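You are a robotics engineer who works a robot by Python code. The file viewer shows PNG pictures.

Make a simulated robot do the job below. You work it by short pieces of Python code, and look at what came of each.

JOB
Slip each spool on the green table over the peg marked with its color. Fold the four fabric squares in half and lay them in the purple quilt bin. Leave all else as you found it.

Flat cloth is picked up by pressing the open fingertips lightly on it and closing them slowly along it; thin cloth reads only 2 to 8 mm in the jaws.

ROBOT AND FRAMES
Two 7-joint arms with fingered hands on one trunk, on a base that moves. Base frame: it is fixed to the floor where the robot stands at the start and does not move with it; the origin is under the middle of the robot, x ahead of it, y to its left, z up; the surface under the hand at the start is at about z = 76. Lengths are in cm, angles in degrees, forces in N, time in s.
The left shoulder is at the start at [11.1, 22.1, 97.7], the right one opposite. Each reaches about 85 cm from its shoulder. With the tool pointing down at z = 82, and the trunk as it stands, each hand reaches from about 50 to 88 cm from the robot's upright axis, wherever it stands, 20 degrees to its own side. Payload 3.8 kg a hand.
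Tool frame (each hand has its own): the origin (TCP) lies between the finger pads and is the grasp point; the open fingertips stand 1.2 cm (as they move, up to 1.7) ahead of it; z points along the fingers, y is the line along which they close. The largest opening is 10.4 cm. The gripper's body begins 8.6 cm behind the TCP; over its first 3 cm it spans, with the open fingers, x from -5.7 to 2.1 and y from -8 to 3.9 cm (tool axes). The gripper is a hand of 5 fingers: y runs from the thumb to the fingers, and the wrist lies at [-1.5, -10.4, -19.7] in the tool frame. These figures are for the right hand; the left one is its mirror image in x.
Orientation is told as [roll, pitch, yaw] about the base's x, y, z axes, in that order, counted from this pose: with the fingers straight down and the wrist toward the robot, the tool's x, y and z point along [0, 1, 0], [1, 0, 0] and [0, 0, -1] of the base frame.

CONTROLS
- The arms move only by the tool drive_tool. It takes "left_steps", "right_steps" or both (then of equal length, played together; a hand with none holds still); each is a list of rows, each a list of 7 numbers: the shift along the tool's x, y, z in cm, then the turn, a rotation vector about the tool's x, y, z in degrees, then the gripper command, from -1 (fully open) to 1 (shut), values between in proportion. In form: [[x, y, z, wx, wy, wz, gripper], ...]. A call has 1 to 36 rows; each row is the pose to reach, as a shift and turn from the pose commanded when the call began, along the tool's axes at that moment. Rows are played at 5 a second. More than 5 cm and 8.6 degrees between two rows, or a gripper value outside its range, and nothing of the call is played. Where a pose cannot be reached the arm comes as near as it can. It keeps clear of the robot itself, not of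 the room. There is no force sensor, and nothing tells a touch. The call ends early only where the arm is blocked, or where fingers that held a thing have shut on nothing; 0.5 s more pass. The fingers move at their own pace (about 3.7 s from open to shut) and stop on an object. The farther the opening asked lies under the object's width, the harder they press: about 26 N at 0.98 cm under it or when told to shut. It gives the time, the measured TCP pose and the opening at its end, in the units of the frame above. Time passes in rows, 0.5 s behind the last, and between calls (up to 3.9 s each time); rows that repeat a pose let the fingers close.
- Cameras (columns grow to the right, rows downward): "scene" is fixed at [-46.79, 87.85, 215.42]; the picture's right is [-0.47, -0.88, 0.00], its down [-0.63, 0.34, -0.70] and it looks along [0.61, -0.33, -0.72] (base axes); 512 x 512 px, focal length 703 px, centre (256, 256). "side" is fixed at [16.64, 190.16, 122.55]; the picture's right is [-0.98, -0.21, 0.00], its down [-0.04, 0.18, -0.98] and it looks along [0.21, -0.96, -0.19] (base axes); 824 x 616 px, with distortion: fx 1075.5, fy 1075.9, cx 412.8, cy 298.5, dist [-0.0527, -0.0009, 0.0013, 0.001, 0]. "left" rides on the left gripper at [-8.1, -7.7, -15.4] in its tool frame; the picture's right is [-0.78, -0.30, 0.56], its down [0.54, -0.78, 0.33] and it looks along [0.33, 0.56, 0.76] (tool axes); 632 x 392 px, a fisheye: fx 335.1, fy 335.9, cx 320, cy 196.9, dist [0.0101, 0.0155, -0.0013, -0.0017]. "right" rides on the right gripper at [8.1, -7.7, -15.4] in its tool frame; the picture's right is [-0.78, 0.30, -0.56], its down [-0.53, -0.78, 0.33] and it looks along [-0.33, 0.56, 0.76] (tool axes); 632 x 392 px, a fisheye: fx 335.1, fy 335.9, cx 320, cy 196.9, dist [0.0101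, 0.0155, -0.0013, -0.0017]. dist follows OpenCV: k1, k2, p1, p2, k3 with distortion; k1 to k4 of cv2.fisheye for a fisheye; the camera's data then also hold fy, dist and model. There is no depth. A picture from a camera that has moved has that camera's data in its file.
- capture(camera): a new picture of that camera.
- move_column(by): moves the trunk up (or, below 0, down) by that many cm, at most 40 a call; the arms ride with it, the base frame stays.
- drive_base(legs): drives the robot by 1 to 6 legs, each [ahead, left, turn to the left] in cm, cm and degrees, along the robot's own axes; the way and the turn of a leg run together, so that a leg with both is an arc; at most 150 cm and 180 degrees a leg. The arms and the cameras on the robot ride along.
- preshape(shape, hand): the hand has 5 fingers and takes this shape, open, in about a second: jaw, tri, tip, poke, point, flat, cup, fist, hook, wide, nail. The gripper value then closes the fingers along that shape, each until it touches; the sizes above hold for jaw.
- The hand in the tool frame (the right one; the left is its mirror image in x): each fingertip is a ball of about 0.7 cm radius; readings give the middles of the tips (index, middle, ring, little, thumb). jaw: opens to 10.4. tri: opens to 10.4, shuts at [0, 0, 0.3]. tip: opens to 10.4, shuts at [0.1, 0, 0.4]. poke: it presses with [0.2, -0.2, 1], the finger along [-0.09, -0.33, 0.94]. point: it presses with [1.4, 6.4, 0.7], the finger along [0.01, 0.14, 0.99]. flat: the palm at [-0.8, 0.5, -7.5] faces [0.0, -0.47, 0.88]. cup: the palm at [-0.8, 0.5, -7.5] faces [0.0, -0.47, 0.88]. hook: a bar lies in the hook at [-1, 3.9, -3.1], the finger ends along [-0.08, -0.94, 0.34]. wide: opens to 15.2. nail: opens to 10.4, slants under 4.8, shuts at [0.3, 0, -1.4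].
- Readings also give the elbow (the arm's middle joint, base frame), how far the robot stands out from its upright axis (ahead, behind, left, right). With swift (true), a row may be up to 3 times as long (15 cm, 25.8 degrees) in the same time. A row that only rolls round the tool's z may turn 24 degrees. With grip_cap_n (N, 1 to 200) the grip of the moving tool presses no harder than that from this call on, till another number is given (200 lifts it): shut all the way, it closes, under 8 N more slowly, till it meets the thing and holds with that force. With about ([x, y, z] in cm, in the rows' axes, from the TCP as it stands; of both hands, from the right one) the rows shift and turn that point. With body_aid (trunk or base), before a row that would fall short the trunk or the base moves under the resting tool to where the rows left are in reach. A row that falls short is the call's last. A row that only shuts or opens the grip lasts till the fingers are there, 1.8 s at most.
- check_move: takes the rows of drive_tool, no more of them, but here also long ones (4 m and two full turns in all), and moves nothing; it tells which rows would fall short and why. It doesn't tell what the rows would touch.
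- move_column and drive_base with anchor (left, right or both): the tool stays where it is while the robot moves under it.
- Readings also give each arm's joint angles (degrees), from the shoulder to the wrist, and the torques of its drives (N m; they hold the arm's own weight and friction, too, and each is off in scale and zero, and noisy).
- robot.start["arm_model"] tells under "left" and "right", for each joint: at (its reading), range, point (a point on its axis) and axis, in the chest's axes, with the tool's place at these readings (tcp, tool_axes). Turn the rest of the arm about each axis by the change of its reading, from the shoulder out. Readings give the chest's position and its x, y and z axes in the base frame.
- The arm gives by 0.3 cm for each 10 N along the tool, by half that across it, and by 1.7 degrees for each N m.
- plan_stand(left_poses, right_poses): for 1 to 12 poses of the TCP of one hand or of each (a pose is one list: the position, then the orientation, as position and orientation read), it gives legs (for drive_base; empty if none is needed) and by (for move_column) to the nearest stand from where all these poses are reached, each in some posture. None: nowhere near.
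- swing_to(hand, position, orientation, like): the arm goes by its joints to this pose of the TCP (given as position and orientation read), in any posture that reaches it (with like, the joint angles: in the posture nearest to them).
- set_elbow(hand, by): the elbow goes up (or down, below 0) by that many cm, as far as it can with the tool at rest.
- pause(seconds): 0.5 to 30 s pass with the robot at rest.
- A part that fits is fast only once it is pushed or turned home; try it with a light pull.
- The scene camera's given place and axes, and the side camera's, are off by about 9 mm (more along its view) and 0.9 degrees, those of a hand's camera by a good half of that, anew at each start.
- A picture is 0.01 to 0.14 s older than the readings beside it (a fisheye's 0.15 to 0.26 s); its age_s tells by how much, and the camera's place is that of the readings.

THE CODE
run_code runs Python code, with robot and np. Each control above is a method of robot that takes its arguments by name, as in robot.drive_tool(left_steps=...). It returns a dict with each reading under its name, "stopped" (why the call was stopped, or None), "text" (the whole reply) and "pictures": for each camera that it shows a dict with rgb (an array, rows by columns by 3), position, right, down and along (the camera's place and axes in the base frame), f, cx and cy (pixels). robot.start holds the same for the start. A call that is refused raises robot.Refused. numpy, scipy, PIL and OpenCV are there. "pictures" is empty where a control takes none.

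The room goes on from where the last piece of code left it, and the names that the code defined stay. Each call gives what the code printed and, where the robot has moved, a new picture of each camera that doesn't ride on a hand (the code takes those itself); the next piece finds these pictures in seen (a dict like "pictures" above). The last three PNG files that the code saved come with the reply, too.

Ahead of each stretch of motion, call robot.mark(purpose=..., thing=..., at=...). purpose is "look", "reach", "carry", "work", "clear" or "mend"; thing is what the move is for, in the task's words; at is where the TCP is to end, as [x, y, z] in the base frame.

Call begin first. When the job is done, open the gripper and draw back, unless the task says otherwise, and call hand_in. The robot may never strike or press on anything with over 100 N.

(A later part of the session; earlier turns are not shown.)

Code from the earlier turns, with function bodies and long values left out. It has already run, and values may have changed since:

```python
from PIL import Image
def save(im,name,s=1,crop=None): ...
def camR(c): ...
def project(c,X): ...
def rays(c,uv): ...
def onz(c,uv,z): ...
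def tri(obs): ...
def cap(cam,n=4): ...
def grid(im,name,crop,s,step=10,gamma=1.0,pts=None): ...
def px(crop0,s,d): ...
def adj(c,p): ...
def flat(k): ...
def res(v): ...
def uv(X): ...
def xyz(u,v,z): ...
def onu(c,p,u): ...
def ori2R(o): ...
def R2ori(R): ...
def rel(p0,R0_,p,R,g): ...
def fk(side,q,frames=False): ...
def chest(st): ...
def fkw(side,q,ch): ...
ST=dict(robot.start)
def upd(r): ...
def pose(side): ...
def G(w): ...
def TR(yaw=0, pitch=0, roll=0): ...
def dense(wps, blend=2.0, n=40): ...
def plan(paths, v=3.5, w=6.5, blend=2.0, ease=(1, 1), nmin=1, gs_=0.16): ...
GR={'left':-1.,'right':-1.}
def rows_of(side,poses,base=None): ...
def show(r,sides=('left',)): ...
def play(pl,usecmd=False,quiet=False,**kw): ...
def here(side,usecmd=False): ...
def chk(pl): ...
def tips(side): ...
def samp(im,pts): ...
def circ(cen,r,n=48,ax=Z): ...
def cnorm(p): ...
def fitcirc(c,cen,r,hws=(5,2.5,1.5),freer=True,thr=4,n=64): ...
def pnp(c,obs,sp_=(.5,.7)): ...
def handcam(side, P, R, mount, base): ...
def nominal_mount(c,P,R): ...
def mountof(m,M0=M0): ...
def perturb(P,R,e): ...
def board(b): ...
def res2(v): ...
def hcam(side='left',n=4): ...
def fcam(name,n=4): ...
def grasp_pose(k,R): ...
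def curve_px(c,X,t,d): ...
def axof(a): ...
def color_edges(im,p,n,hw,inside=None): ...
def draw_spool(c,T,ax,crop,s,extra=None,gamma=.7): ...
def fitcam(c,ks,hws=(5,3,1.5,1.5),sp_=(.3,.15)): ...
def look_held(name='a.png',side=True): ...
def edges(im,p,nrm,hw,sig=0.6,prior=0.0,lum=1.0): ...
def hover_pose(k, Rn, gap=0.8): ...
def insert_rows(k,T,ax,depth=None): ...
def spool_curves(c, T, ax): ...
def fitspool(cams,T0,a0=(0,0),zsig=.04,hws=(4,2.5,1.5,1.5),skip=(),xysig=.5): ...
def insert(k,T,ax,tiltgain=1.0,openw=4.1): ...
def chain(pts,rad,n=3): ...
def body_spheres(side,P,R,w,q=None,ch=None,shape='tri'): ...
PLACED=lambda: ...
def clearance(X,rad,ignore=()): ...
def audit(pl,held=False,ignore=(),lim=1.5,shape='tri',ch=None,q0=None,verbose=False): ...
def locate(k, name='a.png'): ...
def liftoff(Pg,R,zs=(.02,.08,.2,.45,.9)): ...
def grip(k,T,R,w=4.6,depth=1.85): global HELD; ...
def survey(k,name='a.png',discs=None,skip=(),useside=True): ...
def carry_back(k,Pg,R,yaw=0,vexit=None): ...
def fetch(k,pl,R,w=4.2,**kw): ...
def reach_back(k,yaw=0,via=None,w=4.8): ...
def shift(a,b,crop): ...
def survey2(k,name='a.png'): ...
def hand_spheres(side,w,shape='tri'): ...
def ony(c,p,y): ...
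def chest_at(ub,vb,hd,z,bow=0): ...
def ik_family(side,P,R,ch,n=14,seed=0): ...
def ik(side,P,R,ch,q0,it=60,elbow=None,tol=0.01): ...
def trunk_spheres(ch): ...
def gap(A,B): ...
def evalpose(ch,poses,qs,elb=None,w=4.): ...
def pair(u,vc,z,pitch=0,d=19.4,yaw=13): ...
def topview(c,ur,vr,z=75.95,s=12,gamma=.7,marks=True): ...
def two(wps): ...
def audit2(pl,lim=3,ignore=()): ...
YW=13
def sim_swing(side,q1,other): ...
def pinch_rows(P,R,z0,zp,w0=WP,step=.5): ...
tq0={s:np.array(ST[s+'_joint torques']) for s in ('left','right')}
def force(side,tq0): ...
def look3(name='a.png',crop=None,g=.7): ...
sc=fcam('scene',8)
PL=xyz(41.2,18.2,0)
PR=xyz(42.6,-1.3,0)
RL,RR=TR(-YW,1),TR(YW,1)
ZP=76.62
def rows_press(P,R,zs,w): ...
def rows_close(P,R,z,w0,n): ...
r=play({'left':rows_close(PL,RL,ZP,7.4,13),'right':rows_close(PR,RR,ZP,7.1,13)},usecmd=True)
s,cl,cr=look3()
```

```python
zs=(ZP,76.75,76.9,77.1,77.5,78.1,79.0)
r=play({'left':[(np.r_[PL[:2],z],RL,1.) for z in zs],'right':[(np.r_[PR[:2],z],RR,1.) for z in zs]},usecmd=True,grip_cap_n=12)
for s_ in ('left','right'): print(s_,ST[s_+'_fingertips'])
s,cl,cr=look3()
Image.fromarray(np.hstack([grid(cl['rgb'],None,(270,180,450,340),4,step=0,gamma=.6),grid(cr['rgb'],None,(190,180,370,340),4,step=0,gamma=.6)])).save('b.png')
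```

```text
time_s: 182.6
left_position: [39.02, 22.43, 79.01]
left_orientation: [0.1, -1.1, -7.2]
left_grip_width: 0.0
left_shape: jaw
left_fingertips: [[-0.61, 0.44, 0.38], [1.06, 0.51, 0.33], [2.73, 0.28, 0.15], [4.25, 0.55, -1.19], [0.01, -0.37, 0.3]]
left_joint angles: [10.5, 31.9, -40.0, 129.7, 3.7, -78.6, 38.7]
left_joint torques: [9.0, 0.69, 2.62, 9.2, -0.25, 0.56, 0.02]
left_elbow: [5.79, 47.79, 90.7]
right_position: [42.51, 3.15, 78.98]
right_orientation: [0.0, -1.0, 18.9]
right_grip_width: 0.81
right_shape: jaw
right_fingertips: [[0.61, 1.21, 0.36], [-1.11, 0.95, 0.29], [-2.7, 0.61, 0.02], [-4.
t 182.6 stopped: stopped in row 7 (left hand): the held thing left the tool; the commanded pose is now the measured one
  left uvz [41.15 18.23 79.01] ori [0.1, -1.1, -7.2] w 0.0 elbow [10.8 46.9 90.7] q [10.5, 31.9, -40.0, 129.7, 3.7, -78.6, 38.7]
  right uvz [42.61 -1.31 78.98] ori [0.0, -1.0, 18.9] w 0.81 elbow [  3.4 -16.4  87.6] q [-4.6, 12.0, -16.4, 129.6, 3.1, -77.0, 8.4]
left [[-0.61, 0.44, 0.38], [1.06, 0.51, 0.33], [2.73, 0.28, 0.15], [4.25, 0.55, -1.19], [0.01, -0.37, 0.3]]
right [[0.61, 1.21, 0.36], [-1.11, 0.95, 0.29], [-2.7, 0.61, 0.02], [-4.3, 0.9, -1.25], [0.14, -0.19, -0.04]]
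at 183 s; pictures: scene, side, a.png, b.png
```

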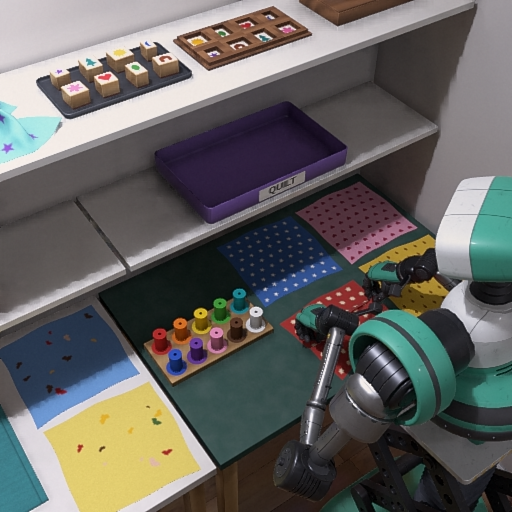

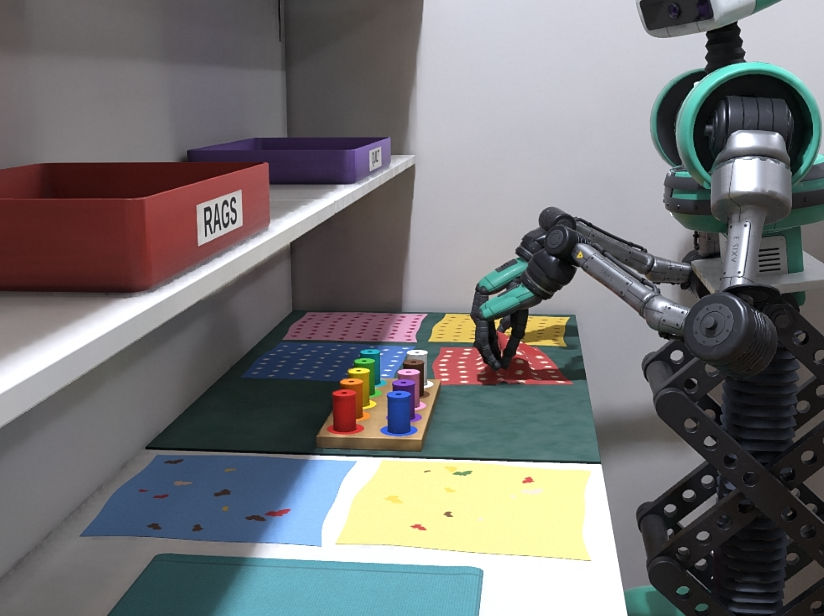

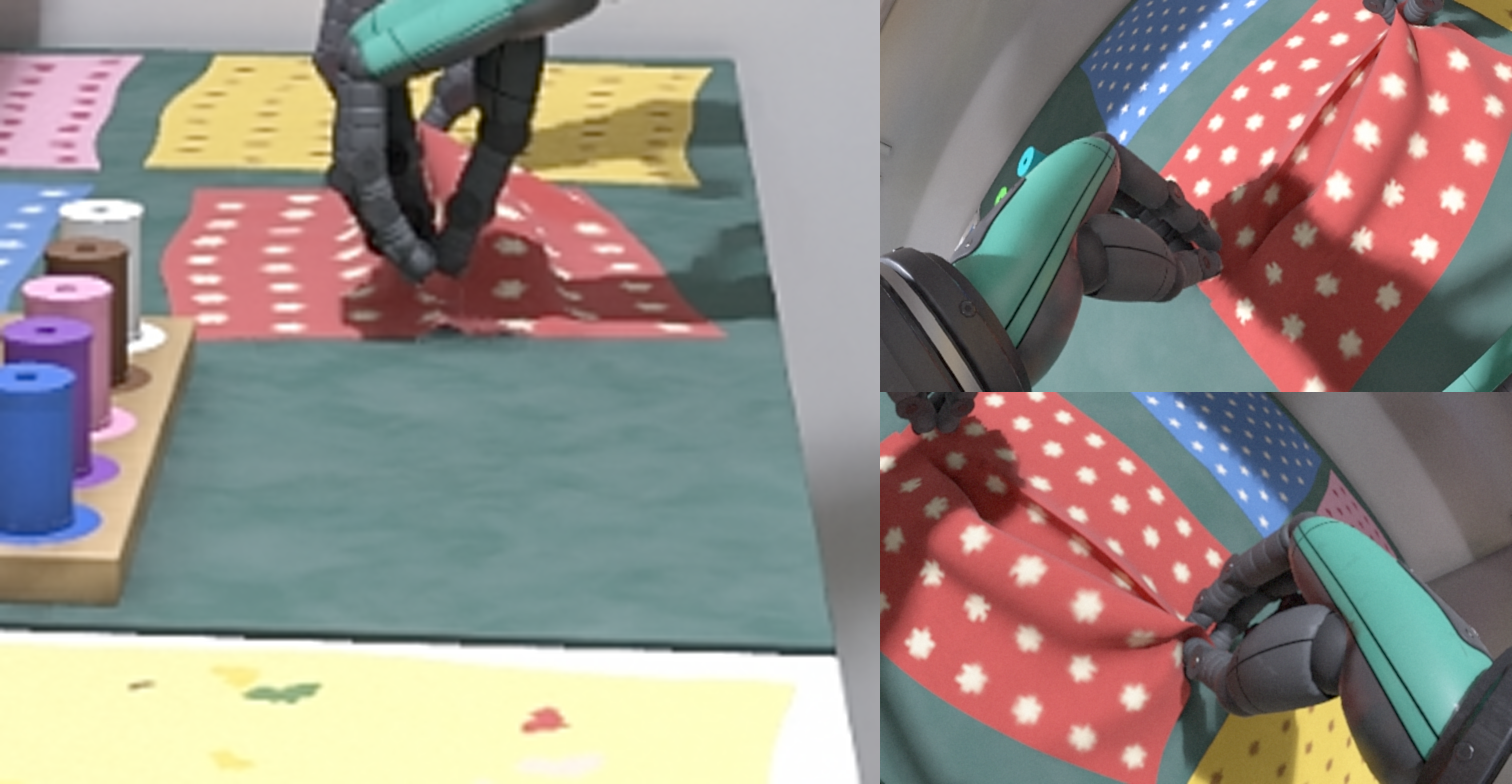

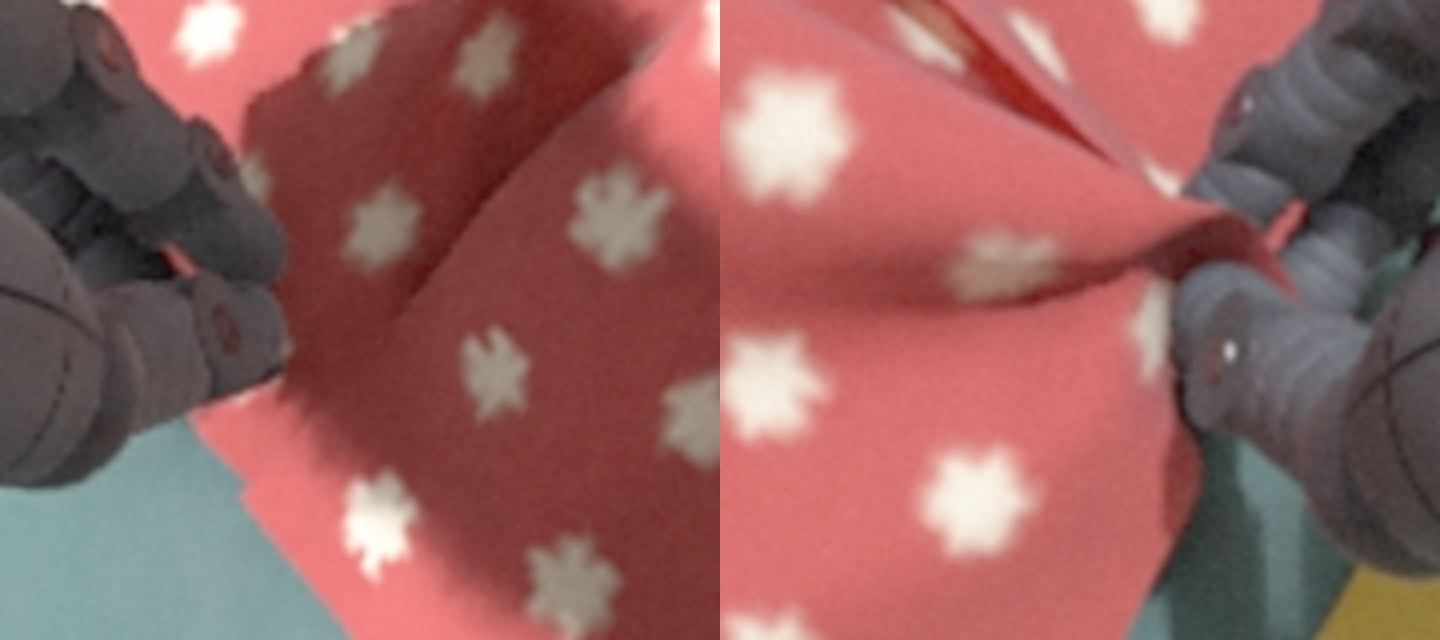

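```python
cl=hcam('left',6); cr=hcam('right',6); s=fcam('side',6); sc=fcam('scene',6)
Image.fromarray(np.hstack([topview(cl,(28,56),(-6,26),s=24),topview(cr,(28,56),(-6,26),s=24)])).save('a.png')
Image.fromarray(np.hstack([grid(s['rgb'],None,(460,335,550,395),10,gamma=.55),grid(sc['rgb'],None,(285,290,360,365),8,gamma=.6)])).save('b.png')
```

```text
at 183 s; pictures: a.png, b.png
```

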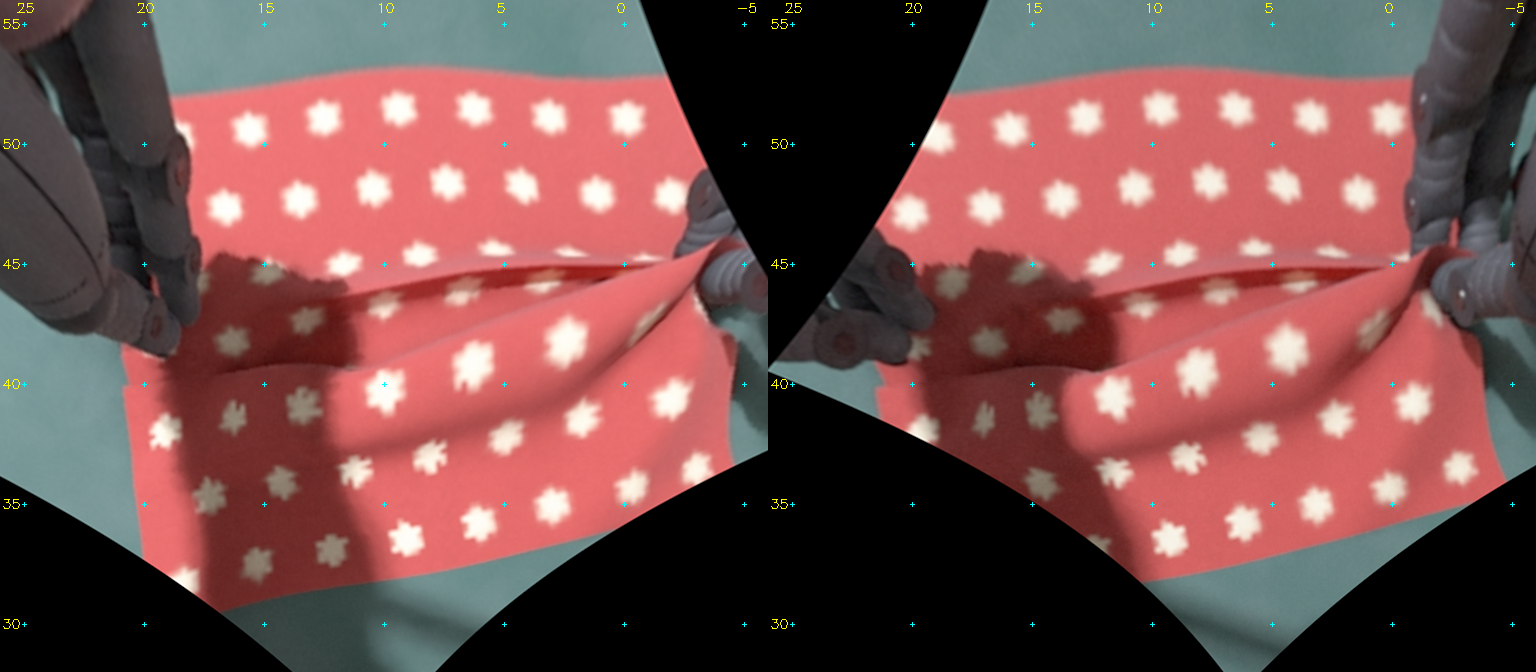

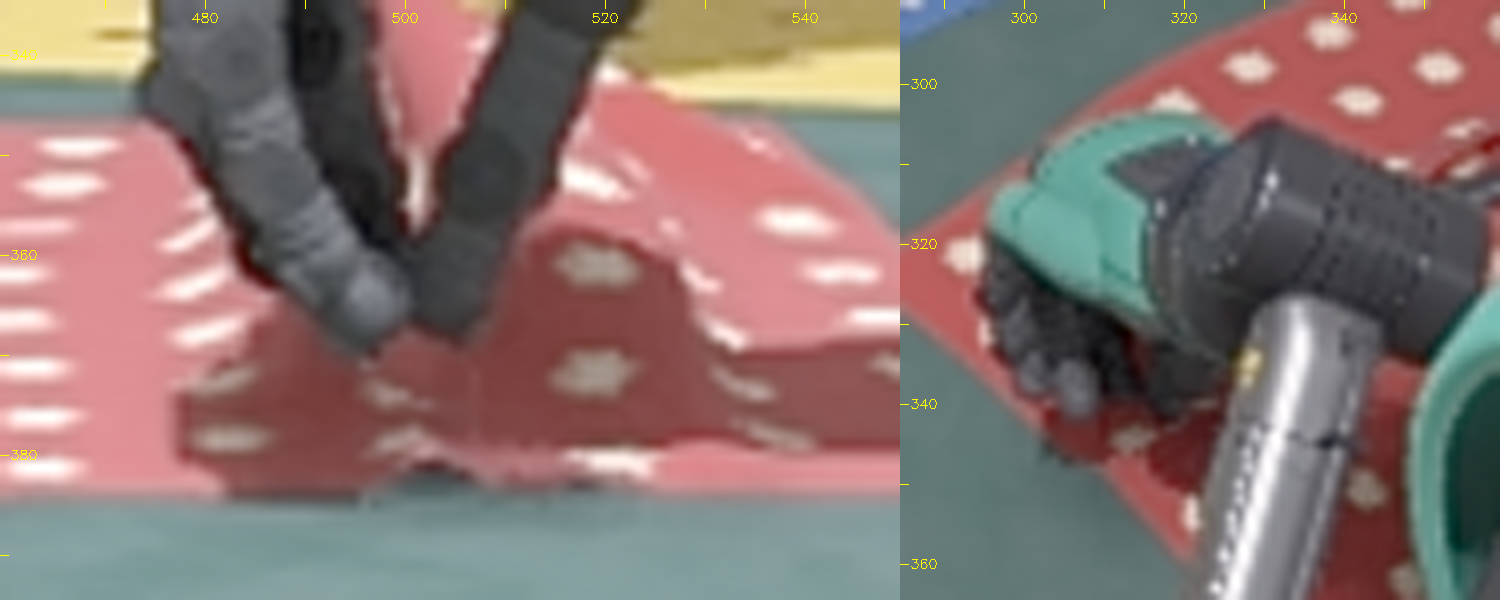

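```python
PL=xyz(41.0,16.9,0); RL=TR(-16,0.5); robot.mark(purpose='mend',thing='red fabric square',at=(PL+[0,0,77]).tolist())
P,R=pose('left')
rows=[(P,R,G(7.8))]+[(np.r_[PL[:2],z],RL,G(7.8)) for z in (78.8,78.3,77.7,77.2,76.95,76.85)]
rows[0]=(P+(np.r_[PL[:2],79.2]-P)*0,R,G(7.8))
pl={'left':rows}; audit2(pl)
r=play(pl); print(force('left',tq0),ST['left_fingertips'])
rows=[(np.r_[PL[:2],z],RL,G(w)) for w,z in zip(np.linspace(7.8,2.6,15)[1:],np.linspace(76.85,76.95,14))]
r=play({'left':rows},usecmd=True); print(force('left',tq0),ST['left_fingertips'])
s,cl,cr=look3()
Image.fromarray(np.hstack([grid(cl['rgb'],None,(270,180,450,340),4,step=0,gamma=.5),grid(cr['rgb'],None,(20,0,180,128),5,step=0,gamma=.5)])).save('b.png')
```

```text
7 rows; ik err 0.0 {'l:table': (-0.0, 6), 'arms': (2.0, 1)}
   left q min [ 11.  31. -42. 126.   4. -79.  37.] max [ 12.  32. -40. 130.   5. -75.  39.] elbow end [11. 46. 90.]
t 185.1 stopped: None
  left uvz [40.95 16.92 77.08] ori [0.1, -0.3, -9.9] w 7.98 elbow [10.9 46.3 90.4] q [10.9, 30.6, -42.0, 126.3, 3.7, -75.8, 37.0]
[-3.1  1.8  6.7] [[-0.59, 4.19, 0.5], [1.06, 4.47, 0.45], [2.75, 4.14, 0.03], [4.19, 4.25, -1.17], [-0.03, -4.58, 0.43]]
time_s: 188.4
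left_position: [39.15, 21.07, 77.13]
left_orientation: [0.1, -0.5, -9.8]
left_grip_width: 4.98
left_shape: jaw
left_fingertips: [[-0.58, 3.16, 0.4], [1.16, 3.14, 0.44], [2.81, 3.21, -0.01], [4.25, 3.37, -1.22], [0.04, -3.51, 0.29]]
left_joint angles: [11.0, 30.5, -42.0, 126.2, 3.6, -75.7, 37.0]
left_joint torques: [6.71, 1.1, 2.05, 7.99, -0.19, 0.41, 0.02]
left_elbow: [6.11, 47.09, 90.28]
right_position: [42.51, 3.14, 78.97]
right_orientation: [0.0, -1.0, 18.9]
right_grip_width: 0.81
right_shape: jaw
right_fingertips: [[0.61, 1.21, 0.36], [-1.11, 0.95, 0.29], [-2.7, 0.61, 0.02], 
t 188.4 stopped: stopped in row 8 (left hand): the held thing left the tool; the commanded pose is now the measured one
  left uvz [41.14 16.86 77.13] ori [0.1, -0.5, -9.8] w 4.98 elbow [11.  46.2 90.3] q [11.0, 30.5, -42.0, 126.2, 3.6, -75.7, 37.0]
[1.  0.4 3.3] [[-0.58, 3.16, 0.4], [1.16, 3.14, 0.44], [2.81, 3.21, -0.01], [4.25, 3.37, -1.22], [0.04, -3.51, 0.29]]
at 189 s; pictures: scene, side, a.png, b.png
```

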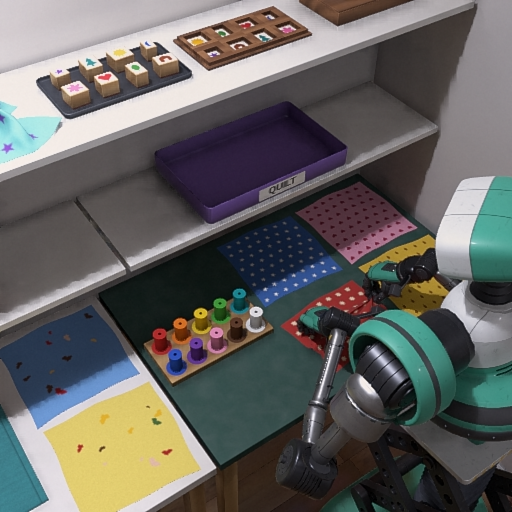

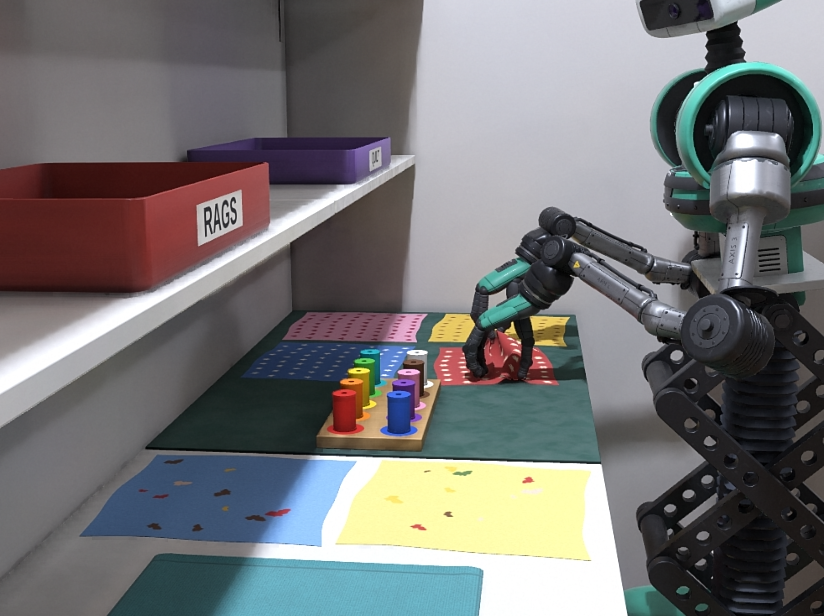

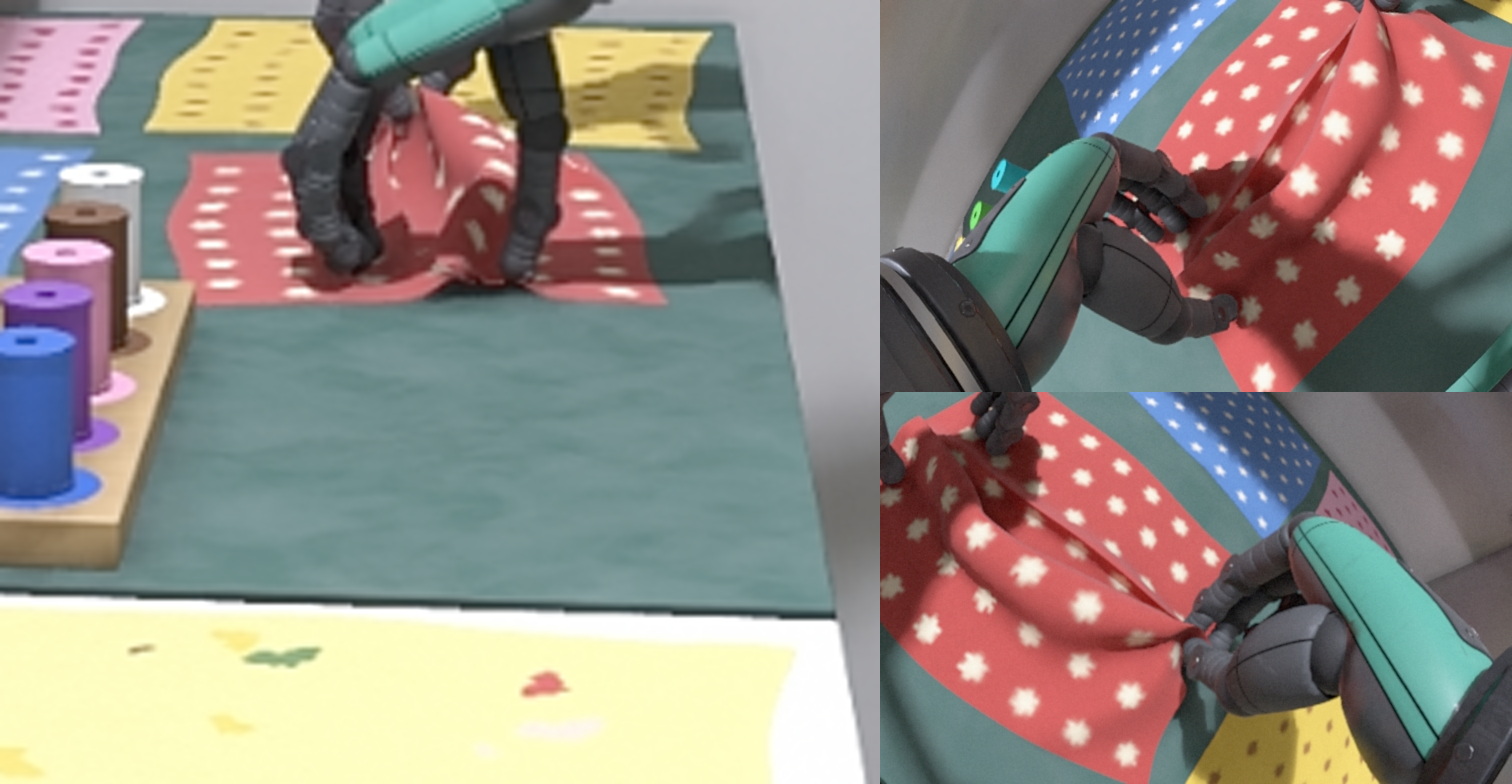

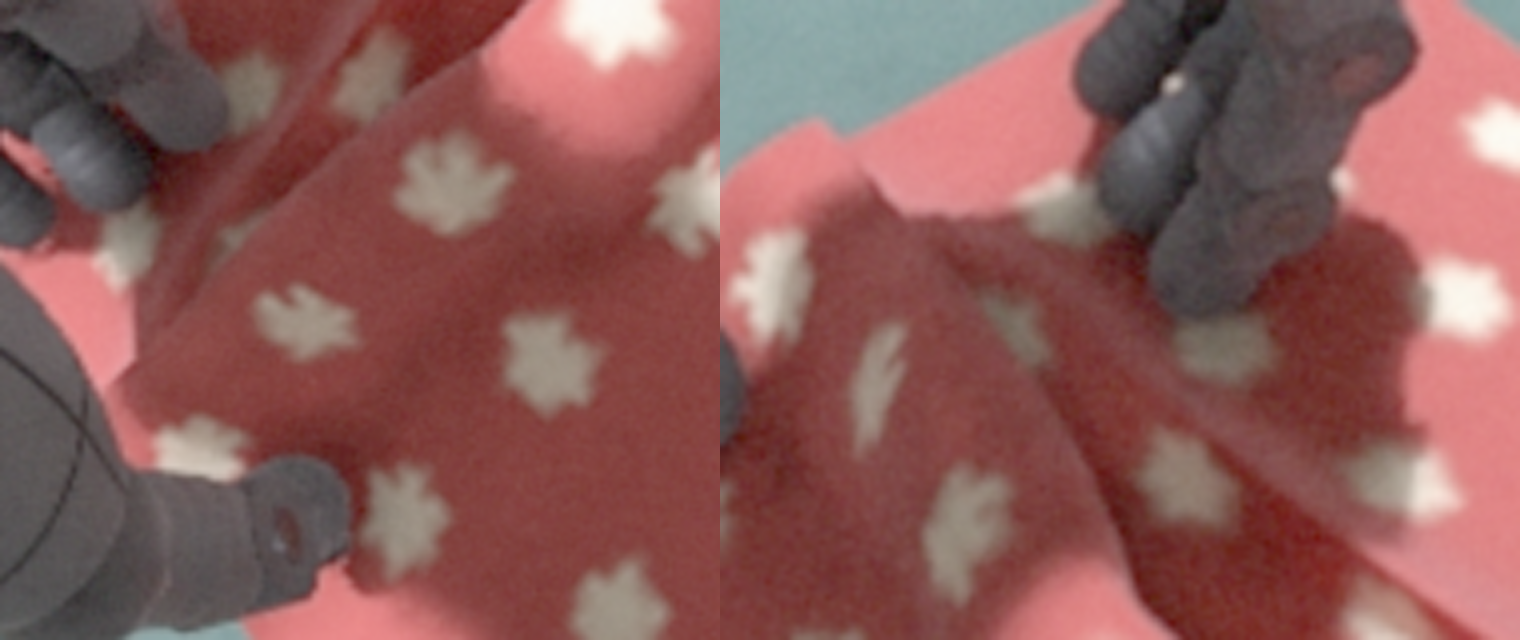

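```python
rows=[(np.r_[PL[:2],z],RL,G(w)) for w,z in zip(np.linspace(5,1.4,10)[1:],np.linspace(76.95,77.12,9))]+[(np.r_[PL[:2],77.15],RL,1.)]*2
r=play({'left':rows}); print(force('left',tq0),ST['left_fingertips'])
s,cl,cr=look3()
Image.fromarray(np.hstack([grid(cl['rgb'],None,(270,180,450,340),4,step=0,gamma=.5),grid(cr['rgb'],None,(20,0,180,128),5,step=0,gamma=.5)])).save('b.png')
```

```text
t 192.6 stopped: None
  left uvz [40.94 16.93 77.08] ori [0.1, -0.5, -9.8] w 1.26 elbow [10.8 46.3 90.4] q [10.6, 30.8, -42.0, 126.5, 3.4, -75.6, 37.1]
[0.2 0.6 1.3] [[-0.59, 1.21, 0.28], [1.14, 1.12, 0.39], [2.8, 1.06, 0.02], [4.29, 1.18, -1.14], [-0.03, -0.27, -0.01]]
at 193 s; pictures: scene, side, a.png, b.png
```

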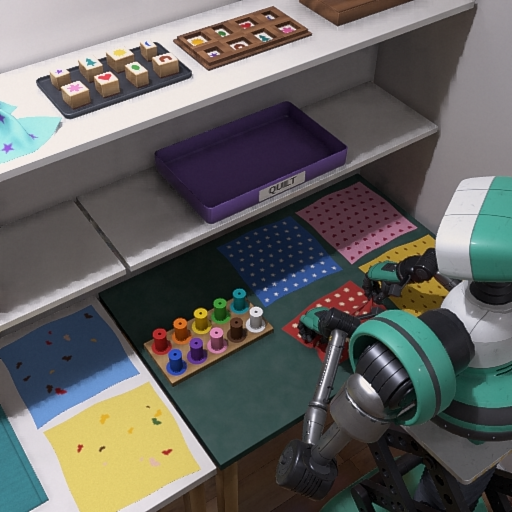

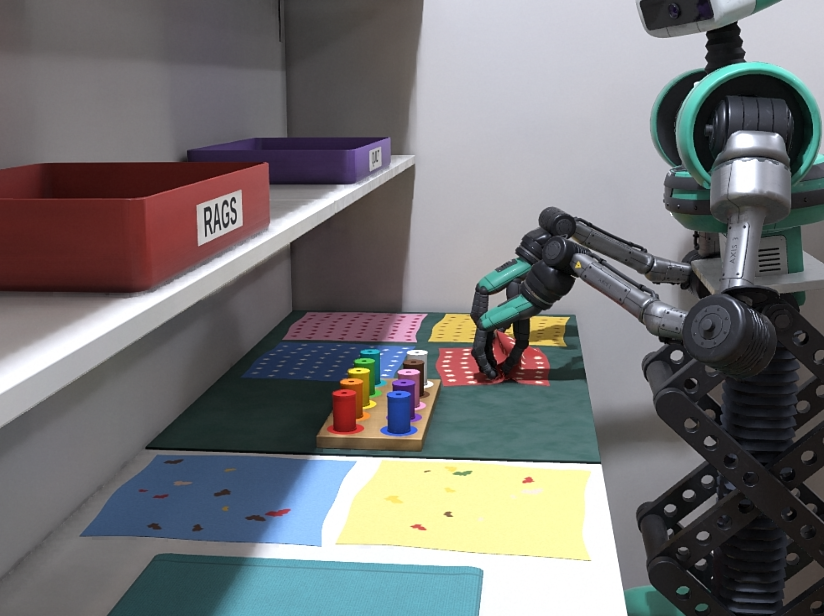

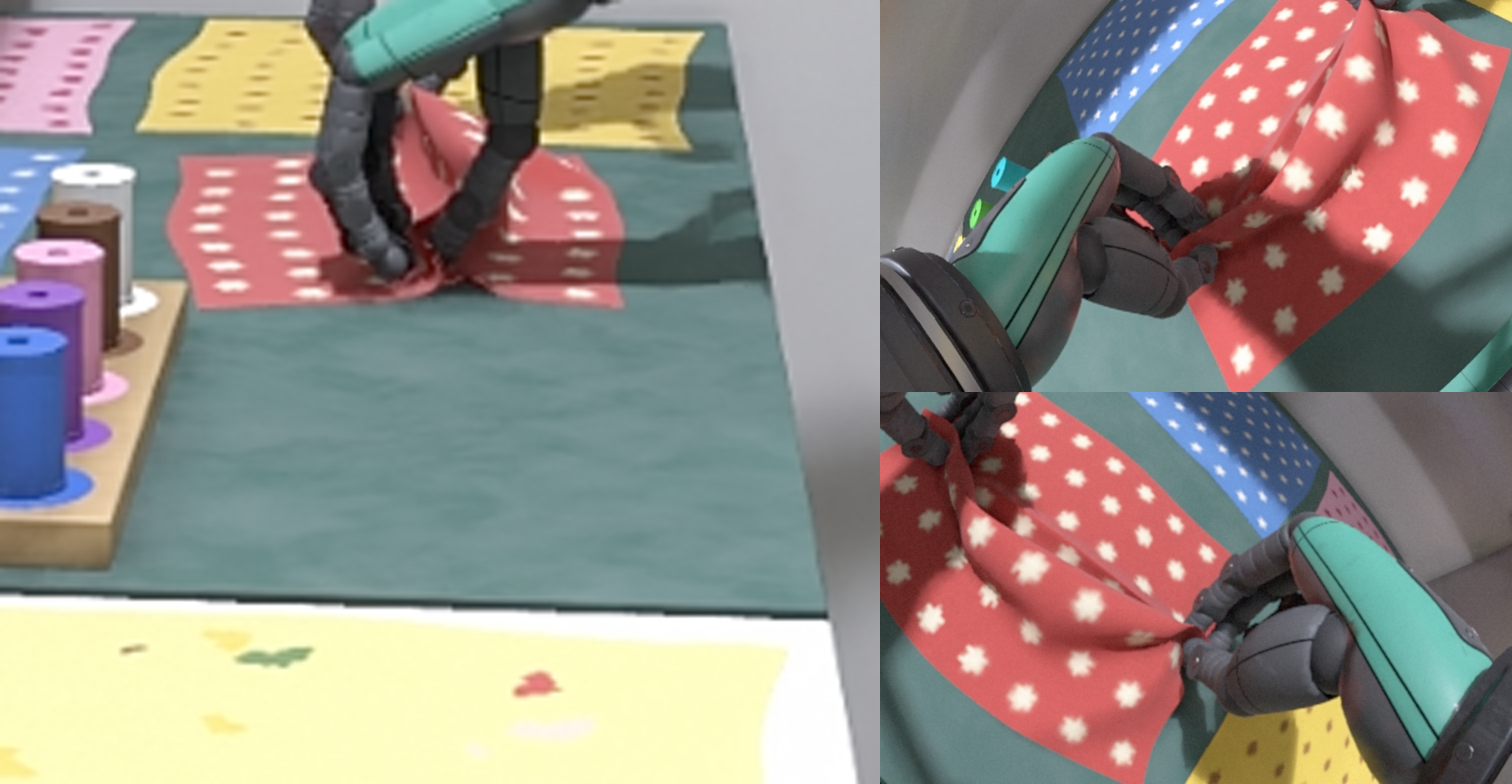

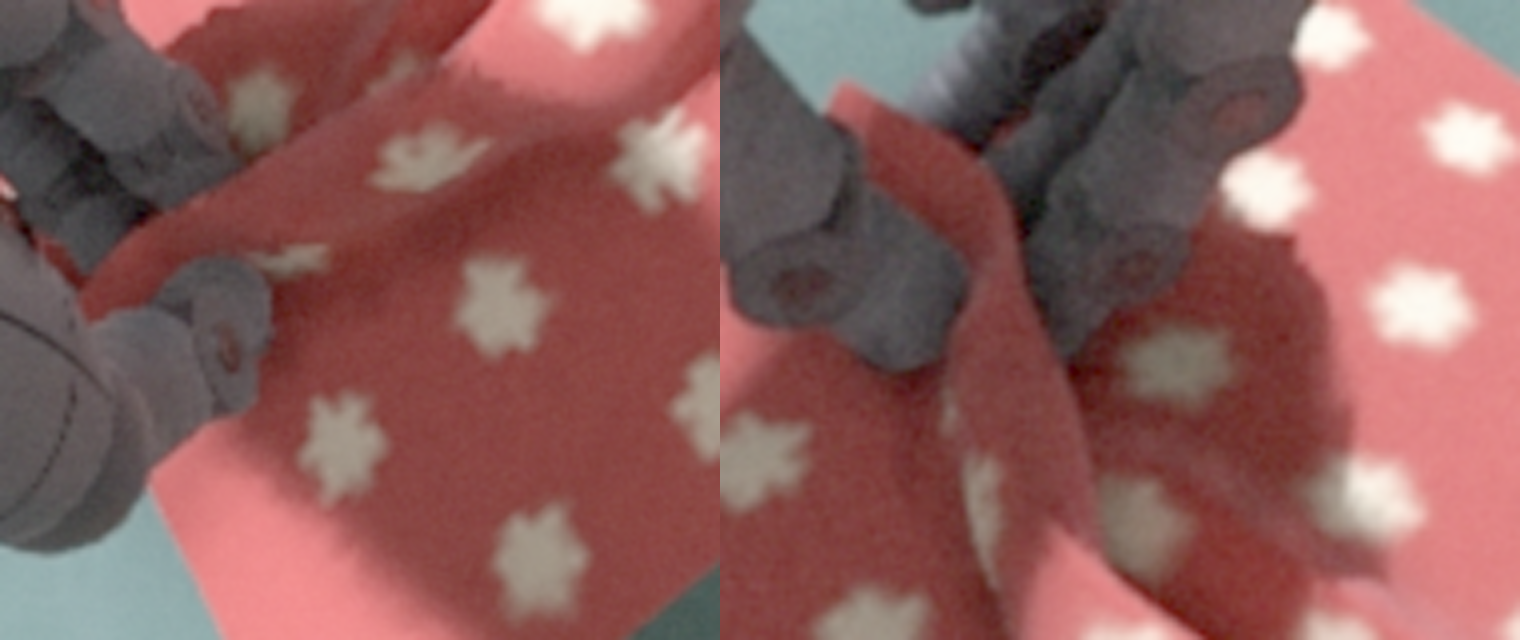

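```python
robot.mark(purpose='work',thing='red fabric square',at=xyz(46,18,91).tolist())
wps=[(here('left'),here('right')),((np.r_[PL[:2],80],RL,1.),(np.r_[PR[:2],80.5],RR,1.)),((xyz(46,17.2,91),TR(-16,8),1.),(xyz(46,-1.4,91),TR(YW,8),1.))]
pl=plan(two(wps),v=[.9,1.8],blend=[0,1.5,0]); audit2(pl); print(chk(pl))
r=play(pl)
s,cl,cr=look3(crop=(380,210,600,406))
sc=fcam('scene',4); grid(sc['rgb'],'b.png',(270,220,400,370),6,gamma=.6)
```

```text
12 rows; ik err 0.0 {'l:table': (0.7, 0), 'r:table': (2.4, 0), 'arms': (2.1, 3)}
   left q min [ 11.  27. -42. 127.   4. -90.  32.] max [ 25.  31. -35. 134.  13. -76.  37.] elbow end [17. 45. 91.]
   right q min [ -4.   9. -16. 130.   3. -91.   7.] max [  9.  12. -14. 137.   6. -77.   8.] elbow end [ 11. -15.  87.]
every row is in reach
t 195.5 stopped: None
  left uvz [45.97 17.24 91.04] ori [0.0, -8.1, -10.4] w 0.76 elbow [17.3 44.7 91.4] q [24.4, 26.7, -34.3, 133.9, 12.8, -89.4, 31.9]
  right uvz [45.99 -1.36 91.02] ori [0.1, -7.7, 18.8] w 0.81 elbow [ 11.1 -17.   87.9] q [10.7, 13.0, -15.5, 136.7, 8.3, -91.4, 11.2]
at 196 s; pictures: scene, side, a.png, b.png
```

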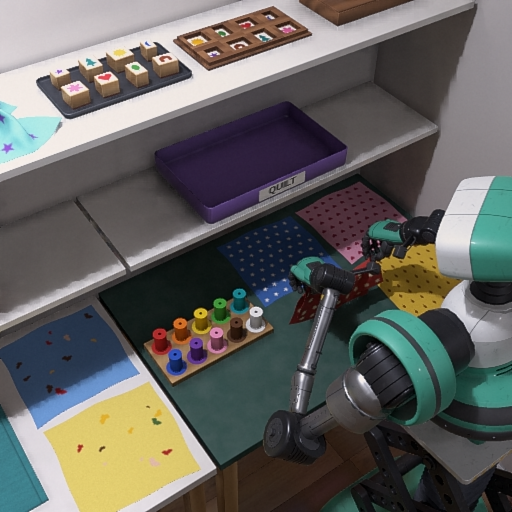

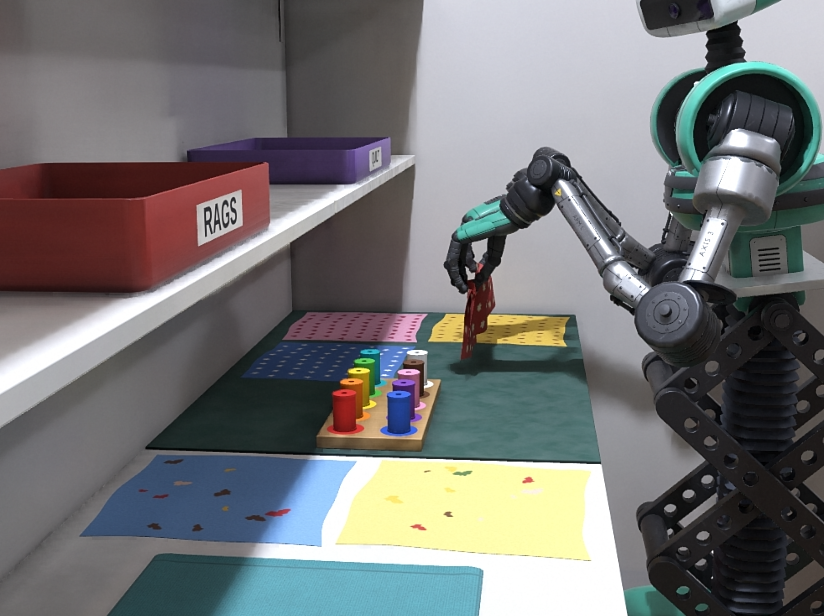

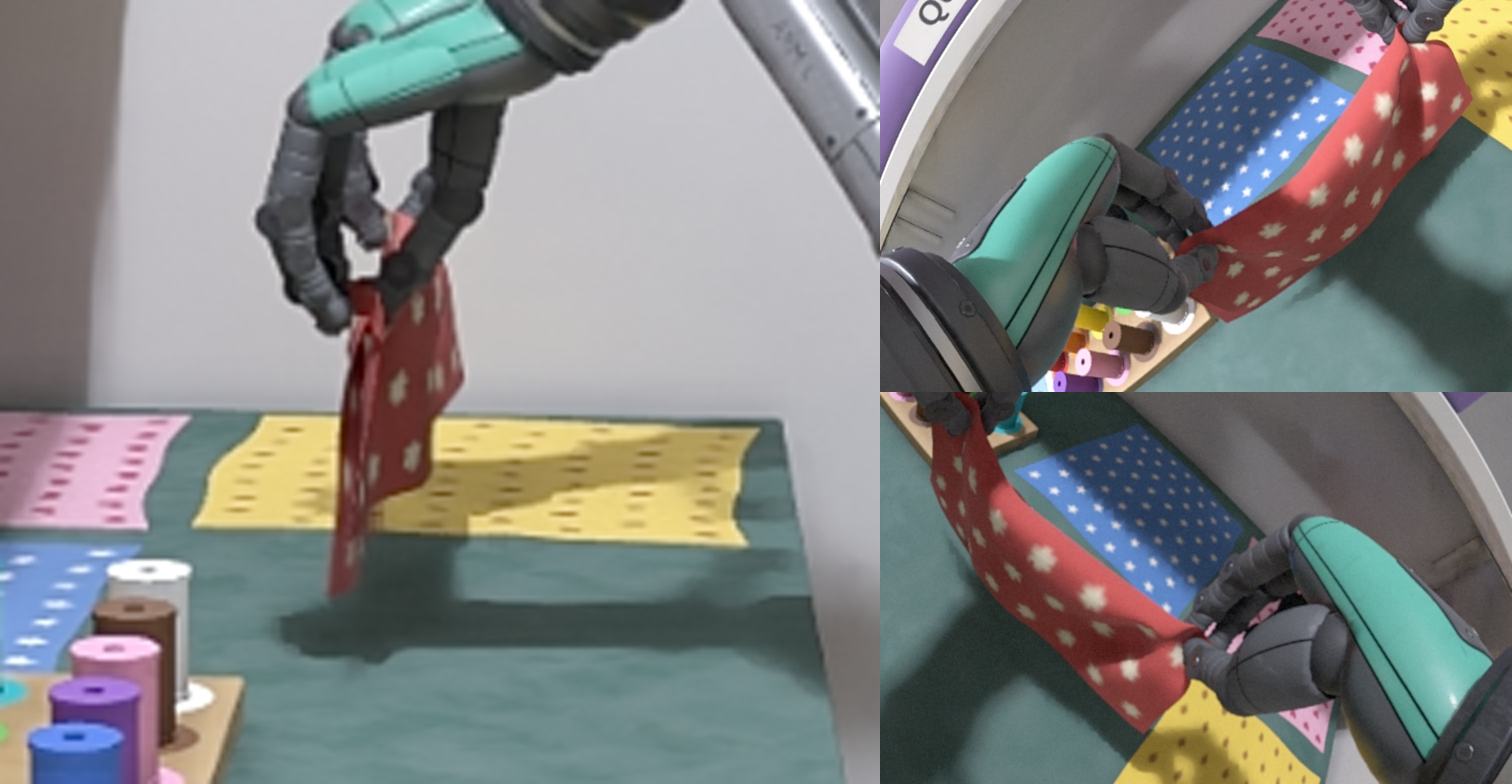

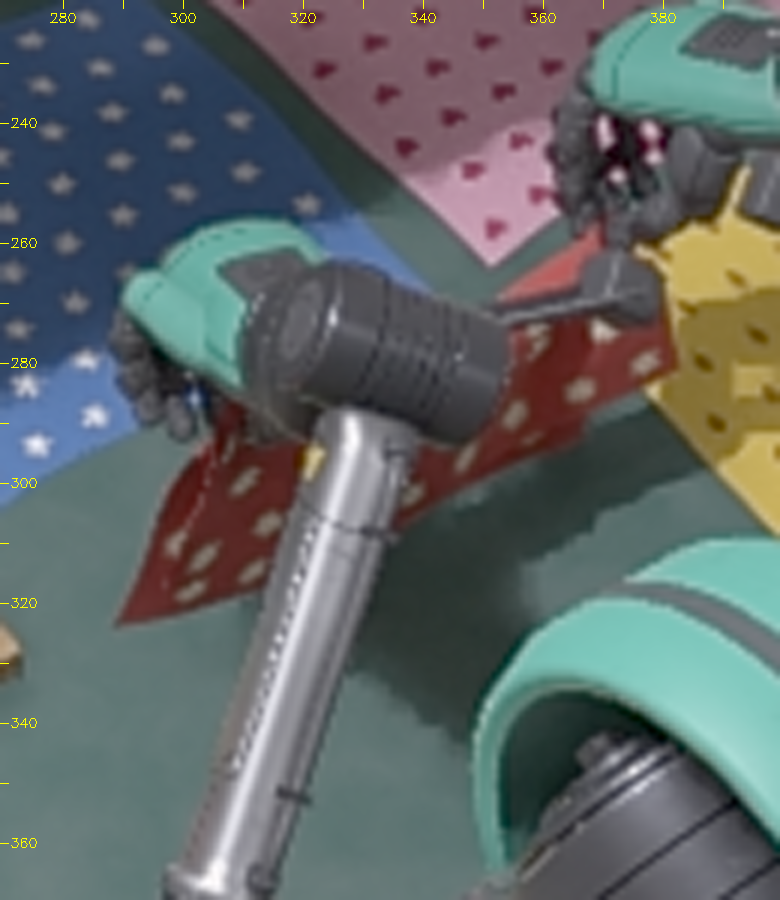

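```python
s=fcam('side',8); sc=fcam('scene',8); cl=hcam('left',6); cr=hcam('right',6)
Image.fromarray(np.hstack([grid(s['rgb'],None,(445,255,505,365),8,gamma=.45),grid(sc['rgb'],None,(280,250,390,338),10,gamma=.45)])).save('a.png')
grid(cl['rgb'],'b.png',(280,0,632,340),3,gamma=.5)
grid(cr['rgb'],'c.png',(20,0,370,360),3,gamma=.5)
```

```text
at 196 s; pictures: a.png, b.png, c.png
```

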